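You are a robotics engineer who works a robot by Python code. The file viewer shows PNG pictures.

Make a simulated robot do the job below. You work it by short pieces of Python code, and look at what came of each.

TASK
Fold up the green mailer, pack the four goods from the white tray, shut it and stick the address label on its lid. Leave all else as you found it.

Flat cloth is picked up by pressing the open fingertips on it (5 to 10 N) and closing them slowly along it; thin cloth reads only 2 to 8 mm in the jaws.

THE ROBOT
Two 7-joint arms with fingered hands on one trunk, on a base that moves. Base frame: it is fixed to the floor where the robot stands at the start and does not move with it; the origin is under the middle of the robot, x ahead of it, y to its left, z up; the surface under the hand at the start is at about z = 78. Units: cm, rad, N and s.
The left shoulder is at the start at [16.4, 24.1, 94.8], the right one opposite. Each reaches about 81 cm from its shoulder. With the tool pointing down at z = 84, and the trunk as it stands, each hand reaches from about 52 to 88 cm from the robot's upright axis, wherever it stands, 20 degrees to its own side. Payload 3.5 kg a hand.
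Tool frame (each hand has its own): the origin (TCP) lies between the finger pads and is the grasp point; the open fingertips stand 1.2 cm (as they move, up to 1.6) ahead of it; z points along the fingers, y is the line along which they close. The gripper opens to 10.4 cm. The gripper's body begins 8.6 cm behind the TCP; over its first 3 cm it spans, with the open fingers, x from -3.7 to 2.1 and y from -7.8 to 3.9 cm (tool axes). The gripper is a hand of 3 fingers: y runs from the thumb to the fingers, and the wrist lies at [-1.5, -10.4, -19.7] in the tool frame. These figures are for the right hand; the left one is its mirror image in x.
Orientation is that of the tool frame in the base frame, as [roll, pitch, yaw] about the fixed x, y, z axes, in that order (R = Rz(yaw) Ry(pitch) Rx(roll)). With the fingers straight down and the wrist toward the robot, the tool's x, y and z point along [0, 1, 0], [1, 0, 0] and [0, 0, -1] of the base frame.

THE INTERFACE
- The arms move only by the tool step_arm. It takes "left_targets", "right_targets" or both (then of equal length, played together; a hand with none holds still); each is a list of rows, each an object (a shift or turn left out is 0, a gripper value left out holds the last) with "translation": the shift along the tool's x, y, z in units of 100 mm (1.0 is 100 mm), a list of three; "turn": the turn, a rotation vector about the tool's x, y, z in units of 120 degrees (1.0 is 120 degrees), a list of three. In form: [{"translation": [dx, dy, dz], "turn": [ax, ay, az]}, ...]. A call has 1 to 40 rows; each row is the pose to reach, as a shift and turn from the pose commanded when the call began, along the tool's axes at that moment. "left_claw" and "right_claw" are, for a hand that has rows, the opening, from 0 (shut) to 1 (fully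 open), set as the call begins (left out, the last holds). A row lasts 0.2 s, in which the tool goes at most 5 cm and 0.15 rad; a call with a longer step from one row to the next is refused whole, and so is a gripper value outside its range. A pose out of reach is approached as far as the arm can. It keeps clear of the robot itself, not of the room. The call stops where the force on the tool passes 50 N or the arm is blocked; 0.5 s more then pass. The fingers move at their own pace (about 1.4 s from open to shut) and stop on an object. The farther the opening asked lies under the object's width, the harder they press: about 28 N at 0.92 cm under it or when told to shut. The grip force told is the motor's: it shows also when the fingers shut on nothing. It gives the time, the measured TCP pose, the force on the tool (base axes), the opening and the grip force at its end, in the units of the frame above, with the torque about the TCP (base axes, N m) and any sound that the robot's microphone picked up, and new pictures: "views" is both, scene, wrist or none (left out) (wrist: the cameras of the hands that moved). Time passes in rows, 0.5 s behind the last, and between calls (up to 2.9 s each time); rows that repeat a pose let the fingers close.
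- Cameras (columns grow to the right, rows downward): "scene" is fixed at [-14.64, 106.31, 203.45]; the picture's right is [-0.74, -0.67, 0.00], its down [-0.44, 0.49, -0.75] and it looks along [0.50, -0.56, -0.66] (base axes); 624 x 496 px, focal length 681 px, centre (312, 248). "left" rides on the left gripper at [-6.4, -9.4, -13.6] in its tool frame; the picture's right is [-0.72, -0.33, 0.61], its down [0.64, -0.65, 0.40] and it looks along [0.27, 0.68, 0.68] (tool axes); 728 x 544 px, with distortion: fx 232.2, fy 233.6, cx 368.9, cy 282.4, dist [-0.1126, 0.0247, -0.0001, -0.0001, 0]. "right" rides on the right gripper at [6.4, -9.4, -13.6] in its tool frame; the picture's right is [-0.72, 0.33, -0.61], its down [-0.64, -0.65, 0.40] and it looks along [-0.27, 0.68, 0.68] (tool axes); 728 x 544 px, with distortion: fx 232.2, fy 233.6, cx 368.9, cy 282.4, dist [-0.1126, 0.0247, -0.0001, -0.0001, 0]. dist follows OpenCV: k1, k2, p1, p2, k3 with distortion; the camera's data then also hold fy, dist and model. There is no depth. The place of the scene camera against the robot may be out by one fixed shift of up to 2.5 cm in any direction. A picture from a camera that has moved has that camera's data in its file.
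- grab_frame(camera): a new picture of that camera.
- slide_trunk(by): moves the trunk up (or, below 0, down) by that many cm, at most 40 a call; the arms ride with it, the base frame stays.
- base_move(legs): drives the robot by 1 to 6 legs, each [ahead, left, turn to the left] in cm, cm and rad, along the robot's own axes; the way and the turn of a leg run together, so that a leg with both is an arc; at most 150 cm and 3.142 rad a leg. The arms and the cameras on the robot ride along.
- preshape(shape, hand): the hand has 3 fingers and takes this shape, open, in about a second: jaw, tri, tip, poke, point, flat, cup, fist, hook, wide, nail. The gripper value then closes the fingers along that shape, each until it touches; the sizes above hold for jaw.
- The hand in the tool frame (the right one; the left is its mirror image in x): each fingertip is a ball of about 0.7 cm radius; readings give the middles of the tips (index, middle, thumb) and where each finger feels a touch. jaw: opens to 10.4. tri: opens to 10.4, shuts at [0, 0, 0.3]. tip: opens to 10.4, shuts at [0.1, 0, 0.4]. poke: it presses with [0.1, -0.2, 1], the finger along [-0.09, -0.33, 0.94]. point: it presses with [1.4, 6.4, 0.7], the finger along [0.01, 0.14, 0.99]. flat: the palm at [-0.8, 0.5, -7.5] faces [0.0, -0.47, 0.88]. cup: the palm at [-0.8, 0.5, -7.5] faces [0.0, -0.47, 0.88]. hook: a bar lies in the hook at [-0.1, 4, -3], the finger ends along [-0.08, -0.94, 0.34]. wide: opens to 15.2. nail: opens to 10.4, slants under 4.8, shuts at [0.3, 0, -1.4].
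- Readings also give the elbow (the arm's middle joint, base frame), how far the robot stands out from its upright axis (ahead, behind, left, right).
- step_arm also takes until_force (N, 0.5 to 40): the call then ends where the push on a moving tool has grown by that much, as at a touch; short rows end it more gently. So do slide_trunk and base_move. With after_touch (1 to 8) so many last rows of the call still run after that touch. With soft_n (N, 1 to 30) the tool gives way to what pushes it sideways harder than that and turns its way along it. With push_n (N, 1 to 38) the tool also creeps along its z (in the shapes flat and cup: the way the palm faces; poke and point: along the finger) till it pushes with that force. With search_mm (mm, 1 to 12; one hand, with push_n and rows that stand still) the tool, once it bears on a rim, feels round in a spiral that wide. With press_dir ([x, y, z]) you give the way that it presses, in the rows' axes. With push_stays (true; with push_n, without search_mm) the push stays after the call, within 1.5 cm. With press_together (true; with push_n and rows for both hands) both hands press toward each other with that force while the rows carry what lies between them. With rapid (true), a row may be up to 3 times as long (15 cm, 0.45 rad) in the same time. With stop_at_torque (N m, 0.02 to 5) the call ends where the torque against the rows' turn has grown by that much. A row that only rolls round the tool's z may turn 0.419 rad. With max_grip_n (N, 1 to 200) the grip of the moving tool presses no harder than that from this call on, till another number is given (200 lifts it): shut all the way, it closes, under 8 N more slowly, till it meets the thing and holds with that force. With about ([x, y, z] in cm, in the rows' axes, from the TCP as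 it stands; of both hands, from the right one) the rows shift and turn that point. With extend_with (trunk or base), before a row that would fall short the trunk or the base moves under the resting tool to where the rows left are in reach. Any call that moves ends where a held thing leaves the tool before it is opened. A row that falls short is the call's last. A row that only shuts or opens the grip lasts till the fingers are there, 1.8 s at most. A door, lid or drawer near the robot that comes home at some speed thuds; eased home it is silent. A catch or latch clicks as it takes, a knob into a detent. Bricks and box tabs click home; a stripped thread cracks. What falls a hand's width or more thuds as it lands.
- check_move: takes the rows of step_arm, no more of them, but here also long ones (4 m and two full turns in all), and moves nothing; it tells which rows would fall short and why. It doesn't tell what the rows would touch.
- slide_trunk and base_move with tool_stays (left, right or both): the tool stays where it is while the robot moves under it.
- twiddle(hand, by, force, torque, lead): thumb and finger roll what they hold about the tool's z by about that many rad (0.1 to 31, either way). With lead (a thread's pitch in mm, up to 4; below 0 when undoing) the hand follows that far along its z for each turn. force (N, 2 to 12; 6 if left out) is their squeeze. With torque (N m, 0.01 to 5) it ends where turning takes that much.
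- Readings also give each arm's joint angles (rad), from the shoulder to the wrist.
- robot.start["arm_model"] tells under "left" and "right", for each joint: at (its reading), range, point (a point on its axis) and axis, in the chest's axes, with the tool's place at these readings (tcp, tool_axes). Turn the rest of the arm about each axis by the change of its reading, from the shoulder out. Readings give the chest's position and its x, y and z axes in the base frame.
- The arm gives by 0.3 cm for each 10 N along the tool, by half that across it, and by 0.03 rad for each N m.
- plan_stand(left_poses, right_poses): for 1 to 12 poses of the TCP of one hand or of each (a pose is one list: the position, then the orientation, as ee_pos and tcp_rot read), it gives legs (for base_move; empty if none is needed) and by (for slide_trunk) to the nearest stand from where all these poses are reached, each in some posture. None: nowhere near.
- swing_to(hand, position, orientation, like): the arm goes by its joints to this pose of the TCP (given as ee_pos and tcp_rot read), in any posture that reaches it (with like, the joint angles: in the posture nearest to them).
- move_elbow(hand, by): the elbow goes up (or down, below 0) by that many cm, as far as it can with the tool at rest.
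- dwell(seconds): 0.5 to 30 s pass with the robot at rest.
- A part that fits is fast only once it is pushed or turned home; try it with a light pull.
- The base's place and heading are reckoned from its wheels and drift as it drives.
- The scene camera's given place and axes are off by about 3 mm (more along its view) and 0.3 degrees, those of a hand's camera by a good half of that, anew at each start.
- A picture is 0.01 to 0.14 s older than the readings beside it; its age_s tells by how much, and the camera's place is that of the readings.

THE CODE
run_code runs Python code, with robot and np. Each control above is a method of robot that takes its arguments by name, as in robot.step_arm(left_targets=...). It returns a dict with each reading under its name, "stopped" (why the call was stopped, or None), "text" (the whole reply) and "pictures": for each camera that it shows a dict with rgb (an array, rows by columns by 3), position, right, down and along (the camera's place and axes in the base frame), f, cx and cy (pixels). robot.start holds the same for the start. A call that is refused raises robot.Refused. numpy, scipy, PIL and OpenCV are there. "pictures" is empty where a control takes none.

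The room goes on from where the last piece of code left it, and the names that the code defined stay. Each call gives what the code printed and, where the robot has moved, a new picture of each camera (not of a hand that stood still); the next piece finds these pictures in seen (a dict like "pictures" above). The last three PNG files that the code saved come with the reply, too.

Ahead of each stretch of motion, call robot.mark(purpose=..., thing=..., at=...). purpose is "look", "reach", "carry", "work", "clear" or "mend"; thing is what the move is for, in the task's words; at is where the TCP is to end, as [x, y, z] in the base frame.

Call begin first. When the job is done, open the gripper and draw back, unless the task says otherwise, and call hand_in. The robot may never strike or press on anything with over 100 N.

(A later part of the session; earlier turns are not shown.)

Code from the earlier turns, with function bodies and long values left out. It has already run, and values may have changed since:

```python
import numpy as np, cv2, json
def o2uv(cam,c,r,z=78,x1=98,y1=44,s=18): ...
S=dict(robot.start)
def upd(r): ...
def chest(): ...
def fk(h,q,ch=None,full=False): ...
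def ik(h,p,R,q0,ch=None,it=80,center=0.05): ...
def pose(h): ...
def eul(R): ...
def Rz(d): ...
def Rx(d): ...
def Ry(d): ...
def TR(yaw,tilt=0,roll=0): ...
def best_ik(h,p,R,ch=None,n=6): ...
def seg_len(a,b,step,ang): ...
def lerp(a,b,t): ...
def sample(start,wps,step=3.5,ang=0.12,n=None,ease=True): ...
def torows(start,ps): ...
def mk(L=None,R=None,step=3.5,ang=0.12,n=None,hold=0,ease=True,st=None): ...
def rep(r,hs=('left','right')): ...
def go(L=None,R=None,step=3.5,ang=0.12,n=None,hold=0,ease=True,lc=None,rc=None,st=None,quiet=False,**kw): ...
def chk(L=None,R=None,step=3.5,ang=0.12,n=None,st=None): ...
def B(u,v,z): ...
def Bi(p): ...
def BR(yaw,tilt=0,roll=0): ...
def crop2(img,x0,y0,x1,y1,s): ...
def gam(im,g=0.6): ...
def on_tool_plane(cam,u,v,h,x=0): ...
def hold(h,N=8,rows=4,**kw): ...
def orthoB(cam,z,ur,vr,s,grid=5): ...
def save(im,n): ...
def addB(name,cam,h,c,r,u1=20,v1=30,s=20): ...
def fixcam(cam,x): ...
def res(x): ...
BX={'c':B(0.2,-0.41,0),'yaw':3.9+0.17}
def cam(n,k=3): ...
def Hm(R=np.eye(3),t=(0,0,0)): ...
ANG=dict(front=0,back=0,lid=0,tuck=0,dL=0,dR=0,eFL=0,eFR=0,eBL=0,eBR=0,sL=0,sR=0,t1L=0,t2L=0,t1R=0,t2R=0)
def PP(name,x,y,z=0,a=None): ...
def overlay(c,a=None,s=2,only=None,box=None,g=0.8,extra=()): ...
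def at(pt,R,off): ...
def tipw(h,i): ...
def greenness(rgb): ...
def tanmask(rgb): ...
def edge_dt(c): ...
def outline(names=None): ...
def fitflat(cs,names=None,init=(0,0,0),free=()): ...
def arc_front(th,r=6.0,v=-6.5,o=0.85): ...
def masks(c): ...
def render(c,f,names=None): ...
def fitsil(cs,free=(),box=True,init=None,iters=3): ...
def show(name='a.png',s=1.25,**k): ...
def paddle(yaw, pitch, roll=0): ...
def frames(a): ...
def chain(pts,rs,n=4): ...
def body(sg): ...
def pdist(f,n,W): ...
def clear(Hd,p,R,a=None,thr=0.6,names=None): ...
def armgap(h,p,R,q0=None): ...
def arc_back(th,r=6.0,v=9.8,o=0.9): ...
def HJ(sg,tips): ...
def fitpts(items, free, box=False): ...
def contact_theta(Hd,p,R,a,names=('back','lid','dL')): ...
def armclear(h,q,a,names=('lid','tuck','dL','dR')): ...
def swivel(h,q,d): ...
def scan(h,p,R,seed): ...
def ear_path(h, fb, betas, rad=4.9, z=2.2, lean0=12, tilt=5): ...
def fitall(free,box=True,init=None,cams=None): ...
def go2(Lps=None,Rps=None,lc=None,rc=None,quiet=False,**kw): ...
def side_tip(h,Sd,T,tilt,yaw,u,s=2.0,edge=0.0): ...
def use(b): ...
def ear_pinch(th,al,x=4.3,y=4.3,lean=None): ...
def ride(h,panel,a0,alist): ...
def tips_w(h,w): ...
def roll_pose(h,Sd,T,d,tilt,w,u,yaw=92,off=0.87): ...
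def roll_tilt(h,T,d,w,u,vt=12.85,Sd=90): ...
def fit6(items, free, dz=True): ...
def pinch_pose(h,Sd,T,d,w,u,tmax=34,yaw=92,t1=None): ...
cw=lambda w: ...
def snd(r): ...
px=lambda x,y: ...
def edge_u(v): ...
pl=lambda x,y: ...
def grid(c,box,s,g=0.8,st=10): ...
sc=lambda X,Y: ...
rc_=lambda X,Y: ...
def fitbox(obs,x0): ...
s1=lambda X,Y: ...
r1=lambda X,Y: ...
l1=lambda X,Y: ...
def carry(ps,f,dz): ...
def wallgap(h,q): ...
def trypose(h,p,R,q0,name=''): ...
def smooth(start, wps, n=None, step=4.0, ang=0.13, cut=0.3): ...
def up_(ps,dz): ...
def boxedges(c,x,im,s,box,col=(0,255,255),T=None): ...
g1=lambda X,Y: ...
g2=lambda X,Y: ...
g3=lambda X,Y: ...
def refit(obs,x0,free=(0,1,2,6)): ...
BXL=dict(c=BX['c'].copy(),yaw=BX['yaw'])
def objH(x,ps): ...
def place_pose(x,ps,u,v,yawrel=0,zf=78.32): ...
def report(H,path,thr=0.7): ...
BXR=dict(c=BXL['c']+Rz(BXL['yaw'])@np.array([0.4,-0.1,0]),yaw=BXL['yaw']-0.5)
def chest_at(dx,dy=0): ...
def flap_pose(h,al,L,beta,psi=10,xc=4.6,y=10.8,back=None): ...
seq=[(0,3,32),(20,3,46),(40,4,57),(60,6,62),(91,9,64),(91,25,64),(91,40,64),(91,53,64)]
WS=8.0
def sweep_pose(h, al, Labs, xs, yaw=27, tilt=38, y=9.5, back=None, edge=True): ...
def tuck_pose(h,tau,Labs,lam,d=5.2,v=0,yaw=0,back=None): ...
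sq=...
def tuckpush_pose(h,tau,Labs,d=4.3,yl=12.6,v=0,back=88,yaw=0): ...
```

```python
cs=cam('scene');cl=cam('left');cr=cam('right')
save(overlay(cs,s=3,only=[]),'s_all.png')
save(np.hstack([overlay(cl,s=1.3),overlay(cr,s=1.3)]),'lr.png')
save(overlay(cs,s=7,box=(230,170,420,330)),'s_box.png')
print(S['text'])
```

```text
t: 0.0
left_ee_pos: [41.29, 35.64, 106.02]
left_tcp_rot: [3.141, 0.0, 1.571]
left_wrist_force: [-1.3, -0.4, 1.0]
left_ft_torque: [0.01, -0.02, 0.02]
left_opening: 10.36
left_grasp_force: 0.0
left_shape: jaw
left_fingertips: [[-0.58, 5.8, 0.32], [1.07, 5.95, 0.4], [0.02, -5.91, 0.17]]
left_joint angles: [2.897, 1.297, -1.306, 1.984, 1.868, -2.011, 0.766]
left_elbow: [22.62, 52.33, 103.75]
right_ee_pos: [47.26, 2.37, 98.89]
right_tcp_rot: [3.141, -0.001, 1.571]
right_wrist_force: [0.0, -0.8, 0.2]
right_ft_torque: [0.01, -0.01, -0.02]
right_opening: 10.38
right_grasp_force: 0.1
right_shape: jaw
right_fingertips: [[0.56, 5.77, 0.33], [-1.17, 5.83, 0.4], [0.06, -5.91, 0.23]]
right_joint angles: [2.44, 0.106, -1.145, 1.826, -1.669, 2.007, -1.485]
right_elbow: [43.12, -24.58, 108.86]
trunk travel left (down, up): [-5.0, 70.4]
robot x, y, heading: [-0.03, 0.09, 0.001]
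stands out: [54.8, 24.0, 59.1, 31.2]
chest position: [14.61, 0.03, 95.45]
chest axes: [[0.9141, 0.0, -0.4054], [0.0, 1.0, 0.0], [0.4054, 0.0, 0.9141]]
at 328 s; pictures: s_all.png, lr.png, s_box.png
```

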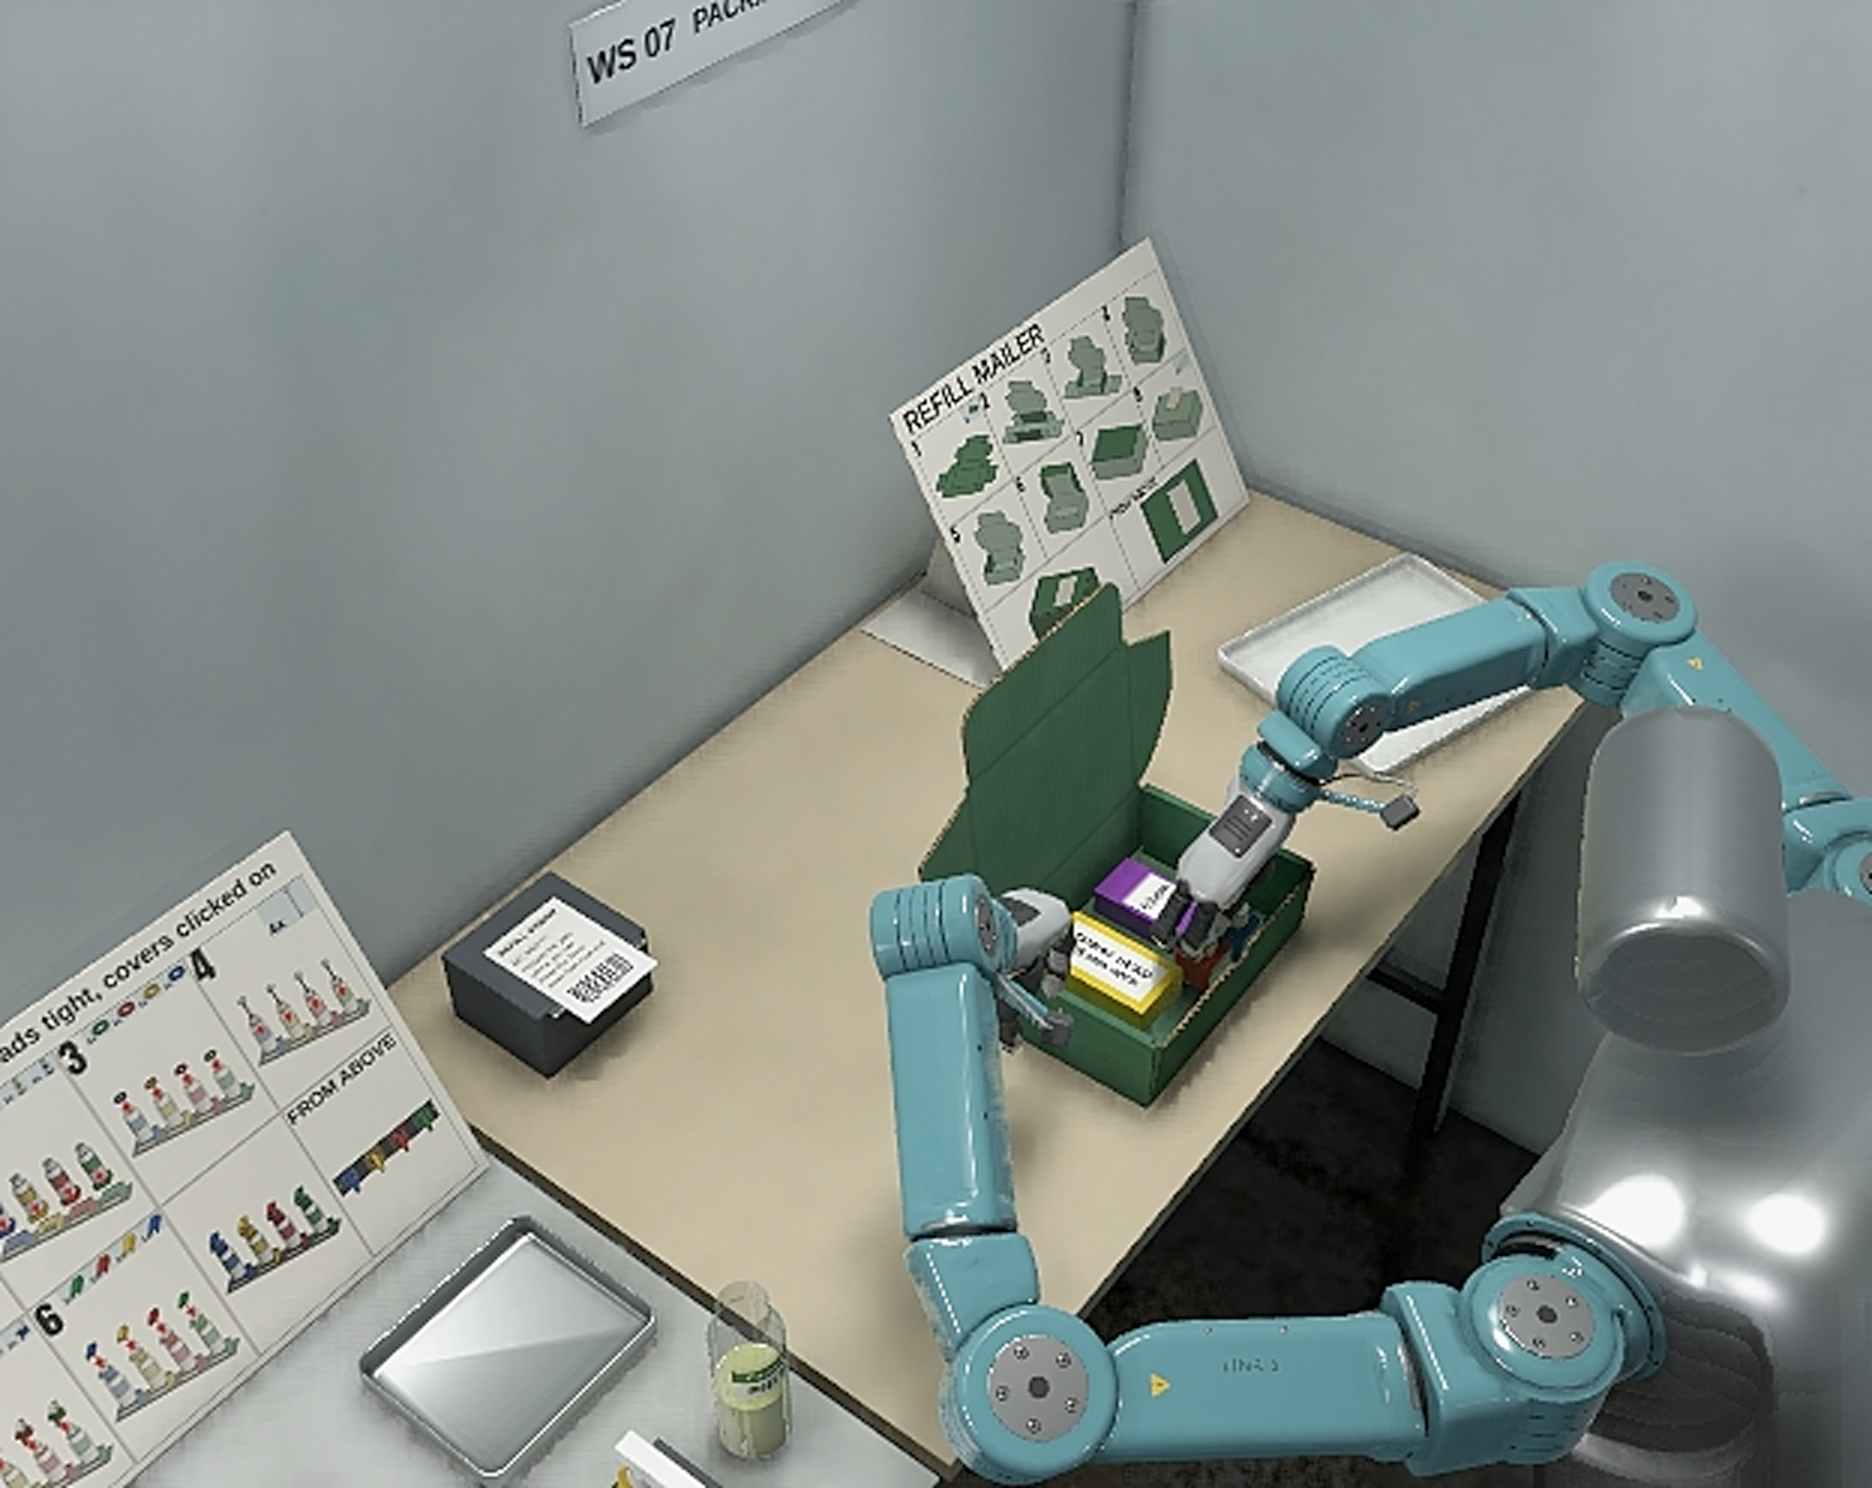

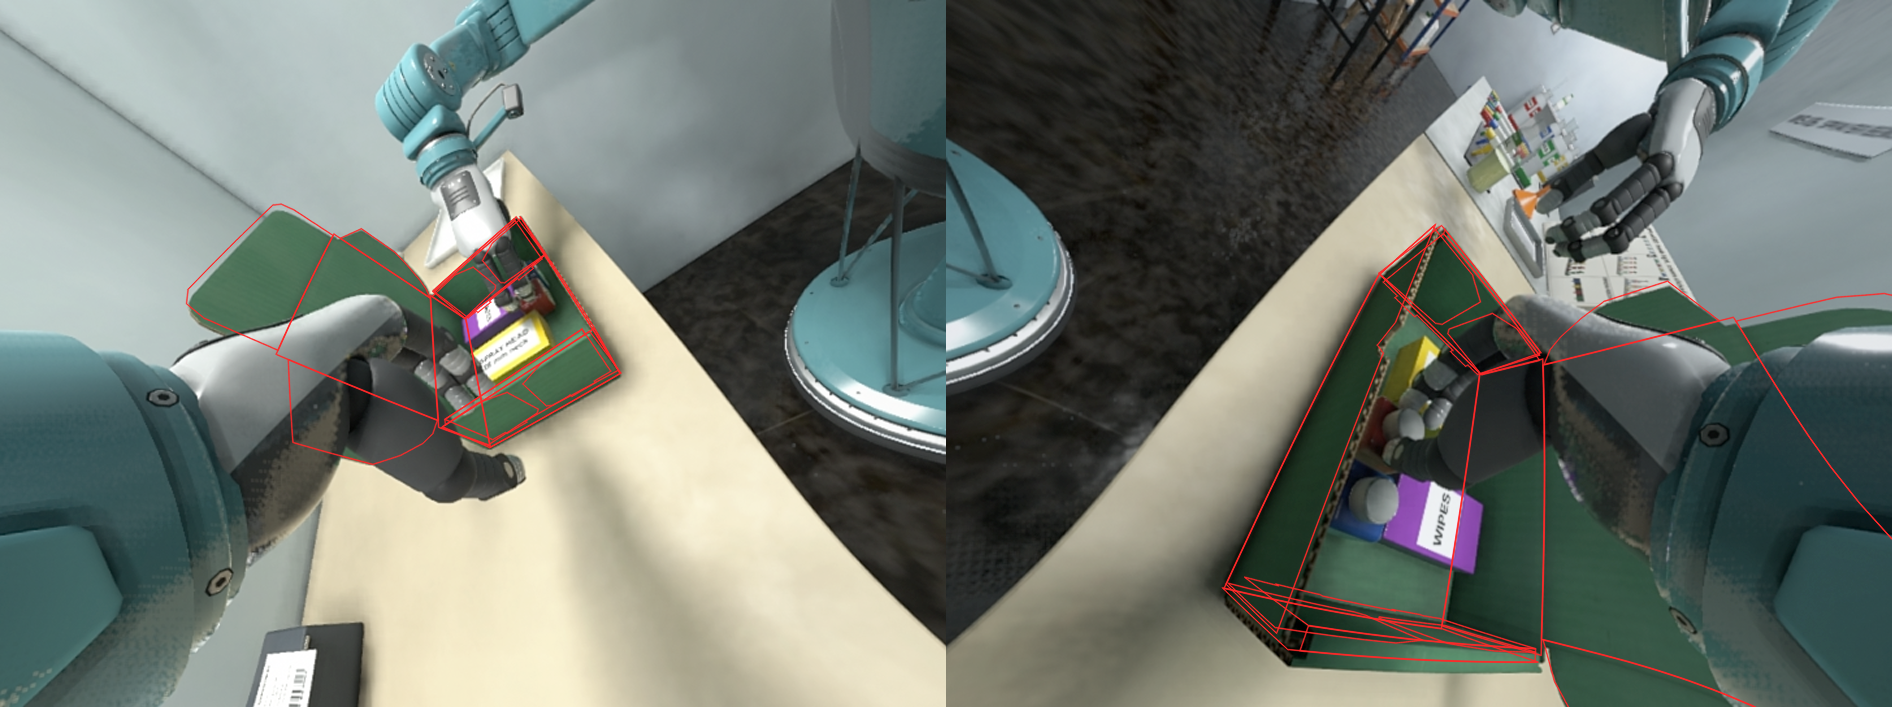

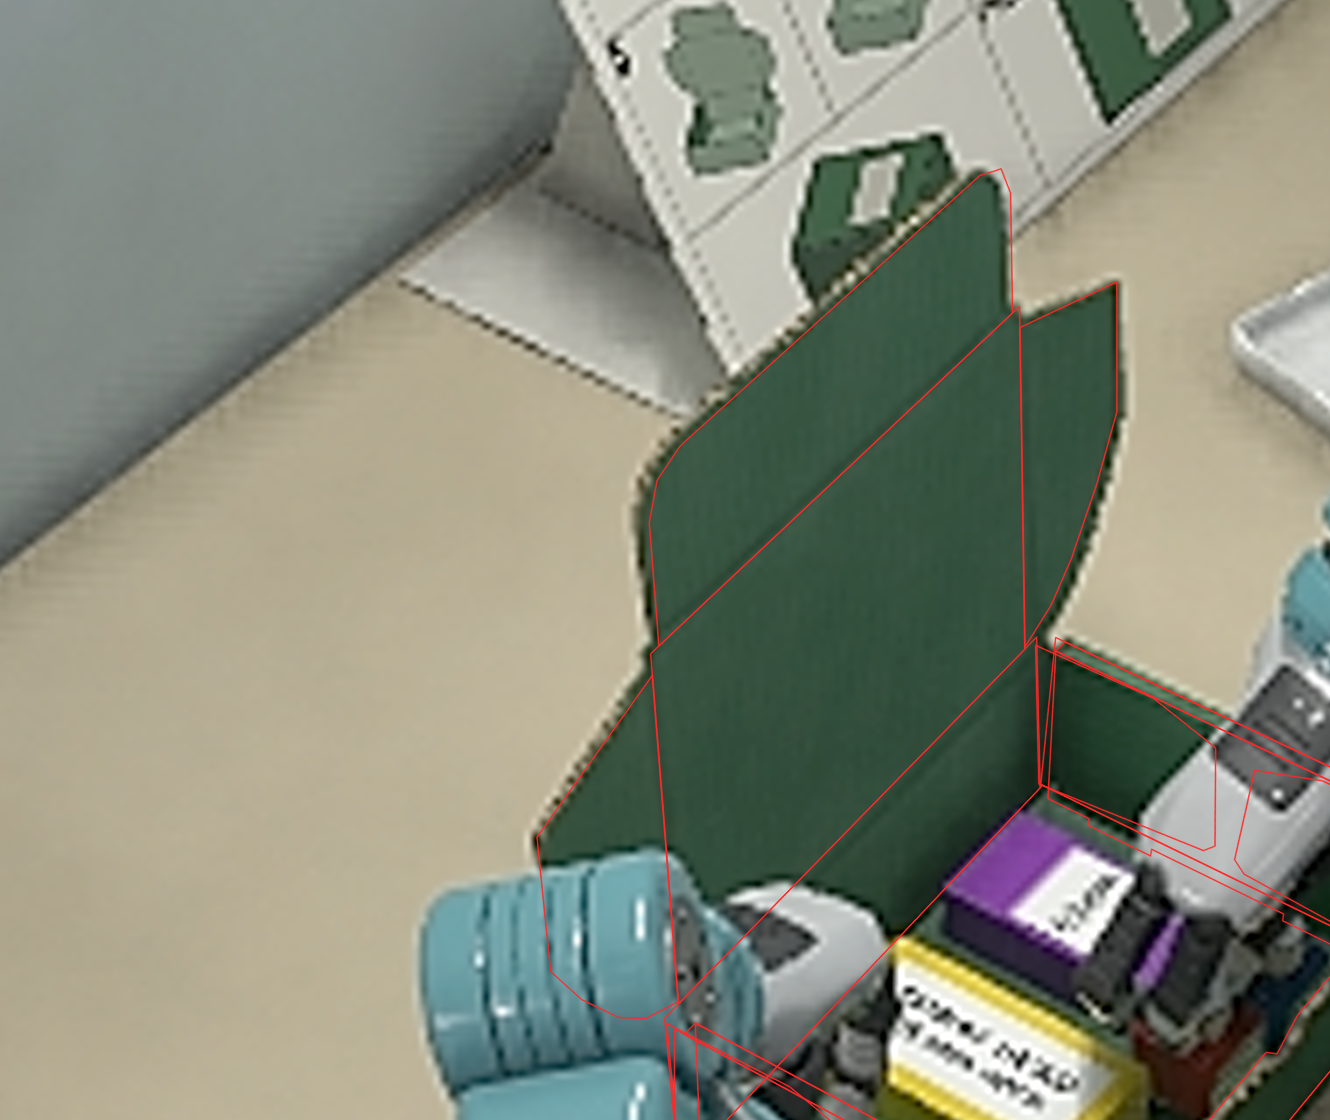

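```python
use(BXR)
stR=sweep_pose('right',0,-5,2.0,yaw=26,tilt=38)[0]
print('sweep0',stR[0].round(1),Bi(stR[0]).round(1))
stg=(stR[0]+Rz(BX['yaw'])@np.array([-1.5,-4.0,1.0]),stR[1])
q1=ik('right',*stg,[2.04,1.0,-1.5,1.85,-2.16,0.48,-2.46],center=0.0)
print('stg',stg[0].round(1),q1[0].round(2),q1[1:])
q0=np.array(S['right_joint angles']);p0,R0_=pose('right')
Hd=HJ(1,tips_w('right',4.2))
for name,mid in [('A',(np.array([44,-12,99.]),BR(95,0,-10))),('B',(np.array([46,-16,98.]),BR(110,0,-10))),('C',(np.array([46,-18,97.]),BR(130,10,0)))]:
    q=q0.copy()
    for ps in smooth((p0,R0_),[up_((p0,R0_),9),mid]):
        q,ep,er,m=ik('right',*ps,q,center=0.0,it=30)
    print(name,q.round(2),round(ep,2),round(m,2))
    for t in np.linspace(0,1,13):
        qq=q+(q1[0]-q)*t;p,R,pts,_=fk('right',qq,None,True)
        camp=p+R@np.array([6.6,-10,-14.2])
        print('  ',Bi(p).round(1),'wr',pts[5].round(0),'cam',Bi(camp).round(0),clear(Hd,p,R,thr=4),wallgap('right',qq))
```

```text
sweep0 [59.9 -9.6 91. ] [  8.9 -19.3  12.7]
stg [ 58.8 -13.8  92. ] [ 2.11  1.11 -1.55  1.85 -1.95  0.43 -2.65] (np.float64(1.464821375527116e-14), np.float64(2.960747185850616e-16), np.float64(0.35002042031326663))
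A [ 2.31  0.82 -1.27  1.49 -0.92  1.6   2.23] 0.0 0.4
   [ -7.2 -20.2  20.7] wr [ 44. -23. 119.] cam [-15. -31.  33.] {} 16.7
   [ -3.3 -21.   19.5] wr [ 44. -23. 117.] cam [-12. -33.  30.] {} 16.2
   [  0.4 -21.7  19.1] wr [ 44. -23. 116.] cam [ -9. -35.  28.] {} 15.7
   [  3.6 -22.1  19.4] wr [ 44. -23. 114.] cam [ -5. -36.  28.] {} 15.2
   [  5.9 -22.2  19.9] wr [ 44. -24. 113.] cam [ -2. -37.  29.] {} 14.8
   [  7.4 -22.   20.5] wr [ 44. -24. 111.] cam [  1. -36.  31.] {'middle/dR': 3.5} 14.3
   [  8.1 -21.6  20.7] wr [ 44. -24. 110.] cam [  1. -34.  33.] {'index/dR': 4.0, 'middle/dR': 3.2} 13.9
   [  8.2 -21.1  20.4] wr [ 44. -24. 109.] cam [  1. -32.  34.] {'index/dR': 3.7, 'middle/dR': 3.1, 'thumb/dR': 3.5} 13.5
   [  7.9 -20.8  19.5] wr [ 44. -25. 107.] cam [ -1. -29.  34.] {'index/dR': 3.3, 'middle/dR': 3.3, 'thumb/dR': 3.1} 13.1
   [  7.4 -20.8  18. ] wr [ 43. -25. 106.] cam [ -4. -26.  32.] {'index/dR': 3.1, 'middle/dR': 3.7, 'thumb/dR': 3.7} 12.7
   [  7.2 -21.3  16.4] wr [ 43. -25. 104.] cam [ -7. -24.  28.] {'index/dR': 3.1} 12.3
   [  7.1 -22.2  14.8] wr [ 43. -25. 103.] cam [ -9. -24.  24.] {'index/dR': 3.3} 12.0
   [  7.4 -23.3  13.7] wr [ 42. -26. 101.] cam [-10. -25.  19.] {'index/dR': 3.6} 11.6
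B [ 2.27  0.75 -1.26  1.22 -0.88  1.84  1.85] 0.0 0.17
   [ -5.6 -24.4  19.6] wr [ 49. -26. 118.] cam [-11. -37.  32.] {} 18.1
   [ -1.8 -24.7  18.2] wr [ 48. -26. 116.] cam [ -8. -38.  30.] {} 17.4
   [  1.8 -25.1  17.6] wr [ 48. -26. 115.] cam [ -5. -39.  28.] {} 16.8
   [  4.8 -25.3  17.5] wr [ 48. -26. 114.] cam [ -1. -40.  28.] {} 16.2
   [  7.1 -25.3  17.8] wr [ 47. -26. 113.] cam [  2. -39.  29.] {} 15.6
   [  8.6 -25.   18.2] wr [ 47. -26. 111.] cam [  3. -38.  30.] {} 15.0
   [  9.3 -24.4  18.4] wr [ 46. -26. 110.] cam [  4. -36.  32.] {} 14.5
   [  9.4 -23.7  18.2] wr [ 46. -26. 108.] cam [  3. -33.  33.] {} 14.0
   [  9.1 -23.2  17.5] wr [ 45. -26. 107.] cam [  0. -30.  33.] {} 13.4
   [  8.5 -22.9  16.5] wr [ 45. -26. 105.] cam [ -3. -27.  31.] {} 13.0
   [  8.  -22.8  15.3] wr [ 44. -26. 104.] cam [ -6. -25.  28.] {} 12.5
   [  7.6 -23.   14.3] wr [ 43. -26. 103.] cam [ -9. -24.  23.] {} 12.0
   [  7.4 -23.3  13.7] wr [ 42. -26. 101.] cam [-10. -25.  19.] {'index/dR': 3.6} 11.6
C [ 2.49  0.38 -2.25  0.53 -0.19  2.01  1.16] 5.03 0.0
   [ -0.9 -25.2  18. ] wr [ 57. -27. 115.] cam [ -2. -39.  30.] {} 24.0
   [  1.6 -26.2  14.2] wr [ 57. -27. 112.] cam [  0. -41.  26.] {} 23.7
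   [  3.9 -27.   11. ] wr [ 57. -27. 110.] cam [  3. -41.  23.] {} 23.6
   [  6.  -27.5   8.6] wr [ 57. -27. 107.] cam [  6. -42.  21.] {} 22.5
   [  7.7 -27.6   7. ] wr [ 56. -27. 105.] cam [  9. -41.  20.] {} 21.0
   [  9.  -27.3   6.1] wr [ 55. -27. 104.] cam [ 10. -39.  21.] {'index/table': 3.1, 'middle/table': 3.5} 19.6
   [  9.8 -26.7   5.8] wr [ 54. -27. 103.] cam [ 11. -36.  22.] {'index/table': 2.6, 'middle/table': 2.5} 18.2
   [ 10. -26.   6.] wr [ 52. -26. 102.] cam [  9. -33.  23.] {'index/table': 3.3, 'middle/table': 2.7} 17.0
   [  9.9 -25.3   6.6] wr [ 51. -26. 101.] cam [  6. -30.  24.] {} 15.7
   [  9.5 -24.7   7.6] wr [ 49. -26. 101.] cam [  2. -27.  25.] {} 14.6
   [  8.9 -24.2   9. ] wr [ 47. -26. 101.] cam [ -3. -25.  23.] {} 13.5
   [  8.3 -23.8  11. ] wr [ 44. -26. 101.] cam [ -7. -24.  21.] {} 12.5
   [  7.4 -23.3  13.7] wr [ 42. -26. 101.] cam [-10. -25.  19.] {'index/dR': 3.6} 11.6
at 328 s; pictures: none, as the robot has not moved
```

```python
use(BXR)
pR=pose('right');midR=(np.array([45,-16.5,98.]),BR(98,0,-10))
Rps=[pR]*2+smooth(pR,[up_(pR,11),midR],n=13)
use(BXL)
g0,a0=tuck_pose('left',0,-5,27)
tdir=frames(ANG)['tuck'][:3,0];print('tuck dir',tdir.round(2),'grasp',g0[0].round(2),Bi(g0[0]).round(2))
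pre=(g0[0]+tdir*4.2,g0[1])
pL=pose('left')
Lps=smooth(pL,[(np.array([46,25,106.]),BR(-45,10)),(pre[0]+[-4,3,1.5],BR(-8,20)),pre],n=15)
HL=HJ(-1,tips_w('left',5.7));HR=HJ(1,tips_w('right',4.2))
report(HL,Lps+[g0],thr=2.5)
def hh(HL,pl,HR,pr):
    A=[(pl[0]+pl[1]@c,r) for v in HL.values() for c,r in v];Bq=[(pr[0]+pr[1]@c,r) for v in HR.values() for c,r in v]
    return min(np.linalg.norm(a-b)-ra-rb for a,ra in A for b,rb in Bq)
print([round(hh(HL,l,HR,r),1) for l,r in zip(Lps,Rps)])
seq=[(0,-5,27),(8,3,27),(20,6,25),(35,6,16),(55,6,2),(80,5,-14),(106,4,-31)]
tp=[tuck_pose('left',*s)[0] for s in seq]
r=robot.check_move(left_targets=torows(pL,Lps+tp),right_targets=torows(pR,Rps+[Rps[-1]]*len(tp)));print(r['text'])
for s in seq:
    ps,a=tuck_pose('left',*s);print(s,Bi(ps[0]).round(1),clear(HJ(-1,tips_w('left',1.7)),*ps,a=a,thr=0.5))
```

```text
tuck dir [0.09 0.01 1.  ] grasp [ 59.27   9.69 106.37] [10.3  -0.15 28.02]
[10.7 -0.1 32.2] {'thumb/tuck': 2.1}
[10.3 -0.2 28. ] {'index/tuck': 1.7, 'middle/tuck': 1.7, 'thumb/tuck': 1.7}
[np.float64(11.7), np.float64(12.6), np.float64(12.9), np.float64(12.7), np.float64(12.3), np.float64(12.5), np.float64(13.8), np.float64(15.4), np.float64(17.4), np.float64(19.3), np.float64(20.4), np.float64(20.3), np.float64(19.0), np.float64(17.9), np.float64(17.5)]
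every row is in reach
left fingertips at the last pose, as now bent (base frame): [[52.4, 8.4, 101.7], [52.2, 10.1, 101.7], [51.1, 8.9, 96.1]]
right fingertips at the last pose, as now bent (base frame): [[44.2, -15.2, 97.5], [45.8, -14.7, 97.9], [45.5, -18.2, 97.7]]
(0, -5, 27) [10.3 -0.2 28. ] {'index/tuck': -0.1, 'middle/tuck': -0.1, 'thumb/tuck': -0.0}
(8, 3, 27) [ 6.6 -0.2 27.9] {'index/tuck': -0.1, 'middle/tuck': -0.1, 'thumb/tuck': -0.0}
(20, 6, 25) [ 4.5 -0.1 27.4] {'index/tuck': -0.1, 'middle/tuck': -0.1, 'thumb/tuck': -0.0}
(35, 6, 16) [ 3.3 -0.2 26.6] {'index/tuck': -0.0, 'middle/tuck': -0.0, 'thumb/tuck': 0.0}
(55, 6, 2) [ 2.2 -0.2 25.2] {'index/tuck': -0.0, 'middle/tuck': -0.0, 'thumb/tuck': 0.0}
(80, 5, -14) [ 1.8 -0.2 23.1] {'index/tuck': -0.1, 'middle/tuck': -0.1, 'thumb/tuck': -0.0}
(106, 4, -31) [ 2.3 -0.1 20.9] {'index/tuck': -0.2, 'middle/tuck': -0.2, 'thumb/tuck': -0.3}
at 328 s; pictures: scene
```

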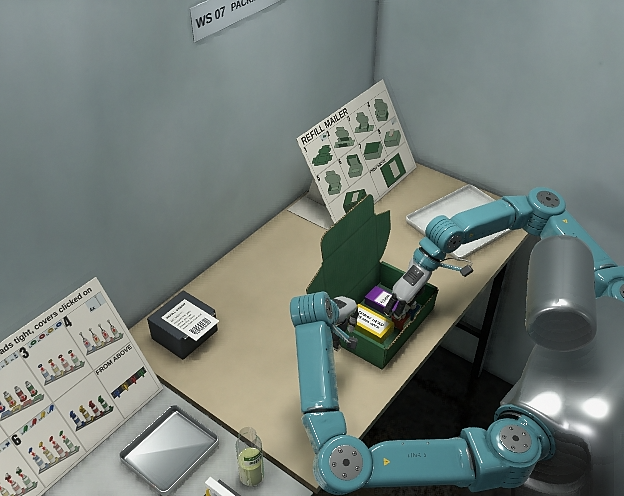

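```python
robot.mark(purpose='clear',thing='red bottle',at=midR[0].round(1).tolist())
r=go2(Lps,Rps,rc=0.26)
cs=cam('scene');cl=cam('left');cr=cam('right')
use(BXL)
save(np.hstack([overlay(cl,s=1.3),overlay(cr,s=1.3)]),'lr.png')
save(overlay(cs,s=7,box=(270,170,460,380)),'s_box.png')
```

```text
t 331.5 stopped: None
  left [59.84, 9.72, 110.25] rot [2.758, -0.001, 1.67] F [-0.2, 0.0, 0.1] T [0.0, -0.02, -0.03] op 3.95 grip 0.1 elb [29.02, 31.03, 113.05]
     tips [[-0.64, 2.87, 0.38], [1.16, 2.81, 0.45], [-0.05, -2.88, 0.37]] q [2.602, 0.068, -1.508, 1.042, 1.15, -1.477, 1.054]
  right [45.2, -16.42, 98.08] rot [3.14, 0.172, -2.913] F [-0.3, -0.4, 0.2] T [0.01, 0.01, -0.01] op 2.61 grip 0.0 elb [24.47, -37.45, 102.48]
     tips [[0.65, 2.11, 0.38], [-1.06, 2.15, 0.37], [0.0, -2.22, 0.33]] q [2.269, 0.857, -1.241, 1.382, -0.915, 1.712, 2.065]
   left joints allow a turn about the tool's z of : [1.222, -0.698]
   right joints allow a turn about the tool's z of : [0.873, -1.222]
at 332 s; pictures: scene, right, left, lr.png, s_box.png
```

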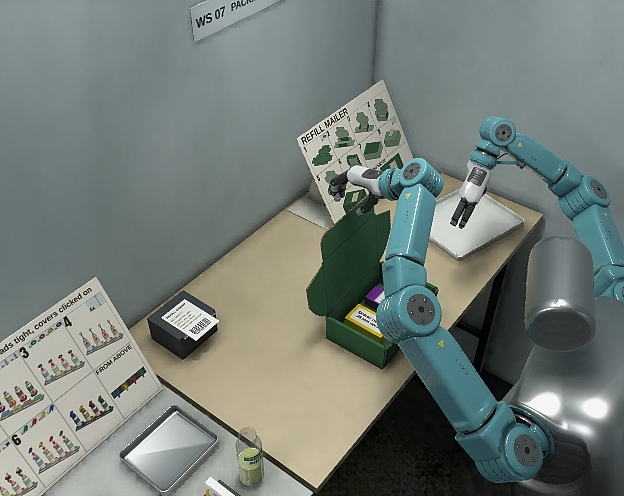

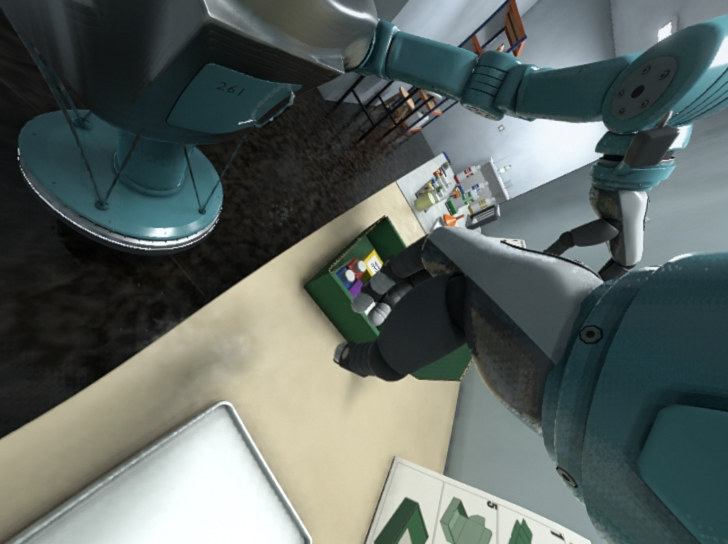

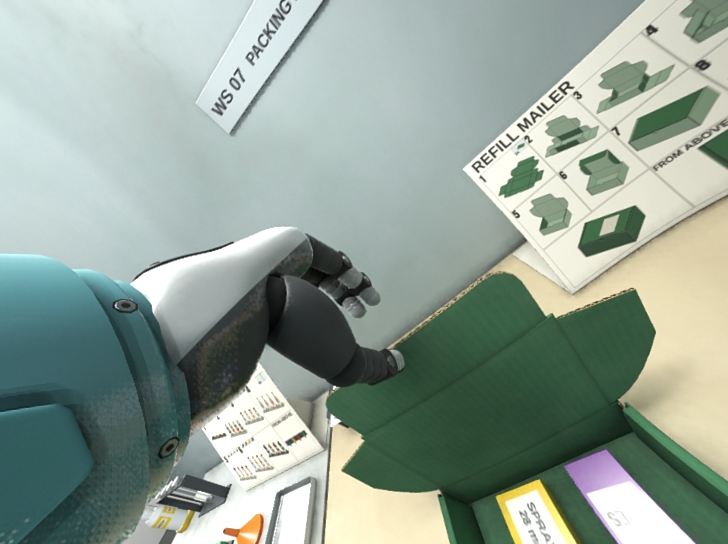

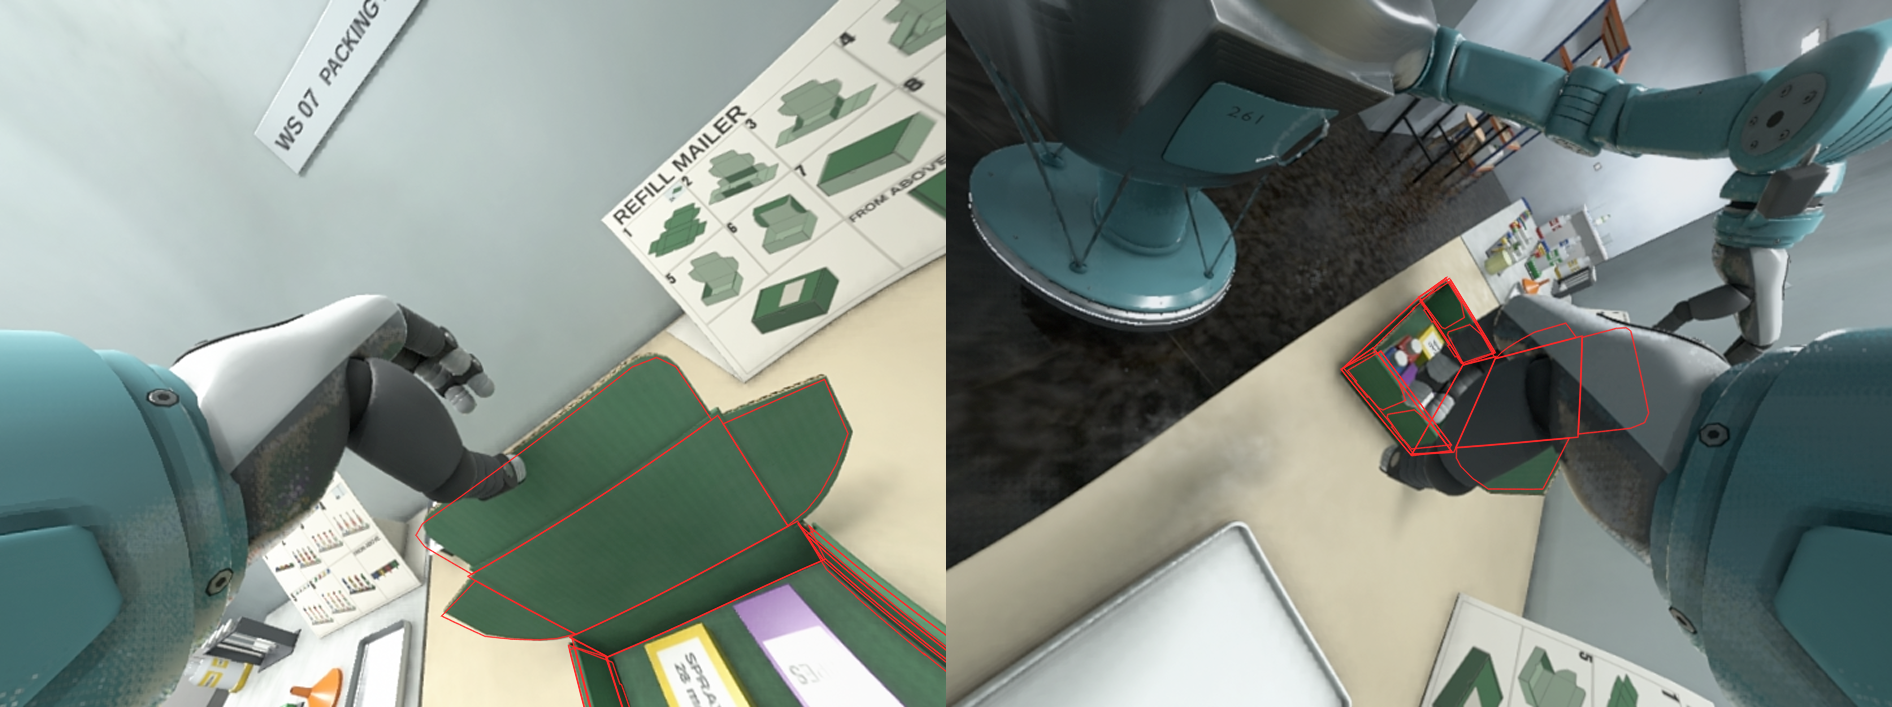

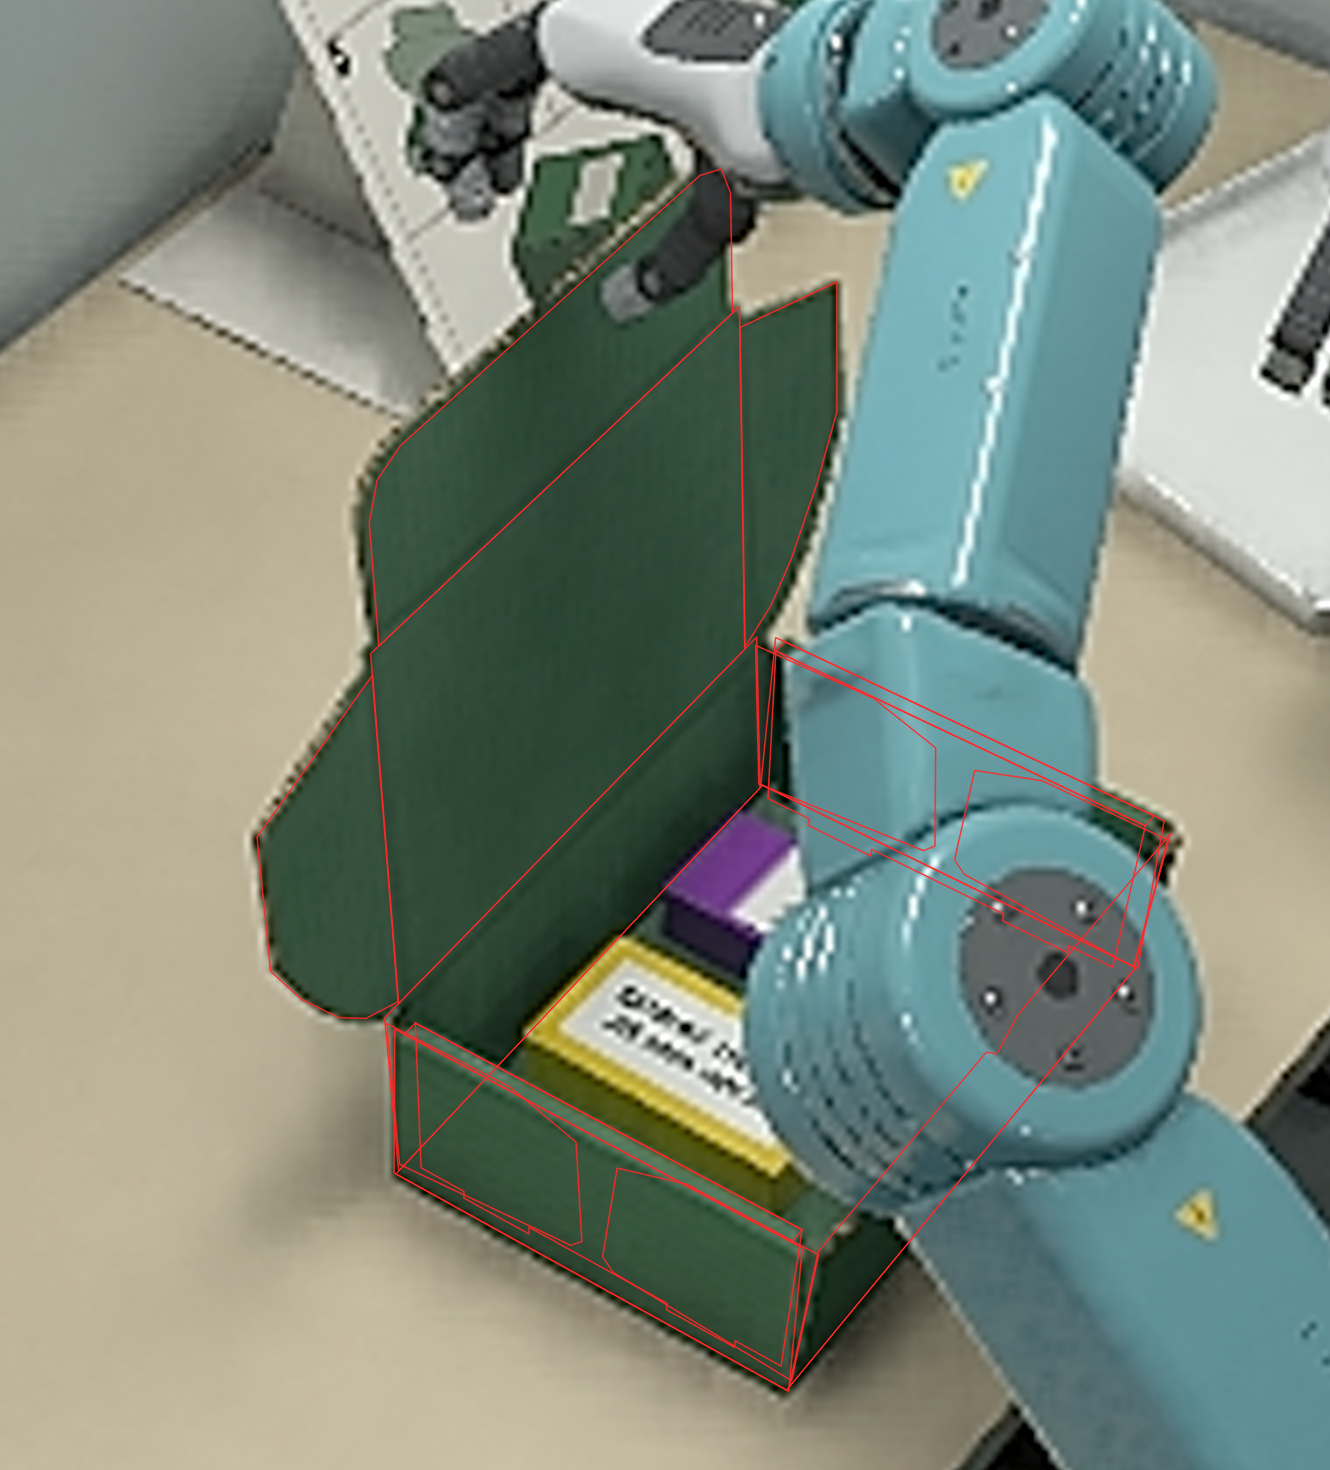

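```python
save(grid(cl,(310,250,680,520),5),'z1.png')
save(overlay(cl,s=6,box=(460,20,728,300),only=[],g=1.0),'z2.png')
```

```text
at 332 s; pictures: z1.png, z2.png
```

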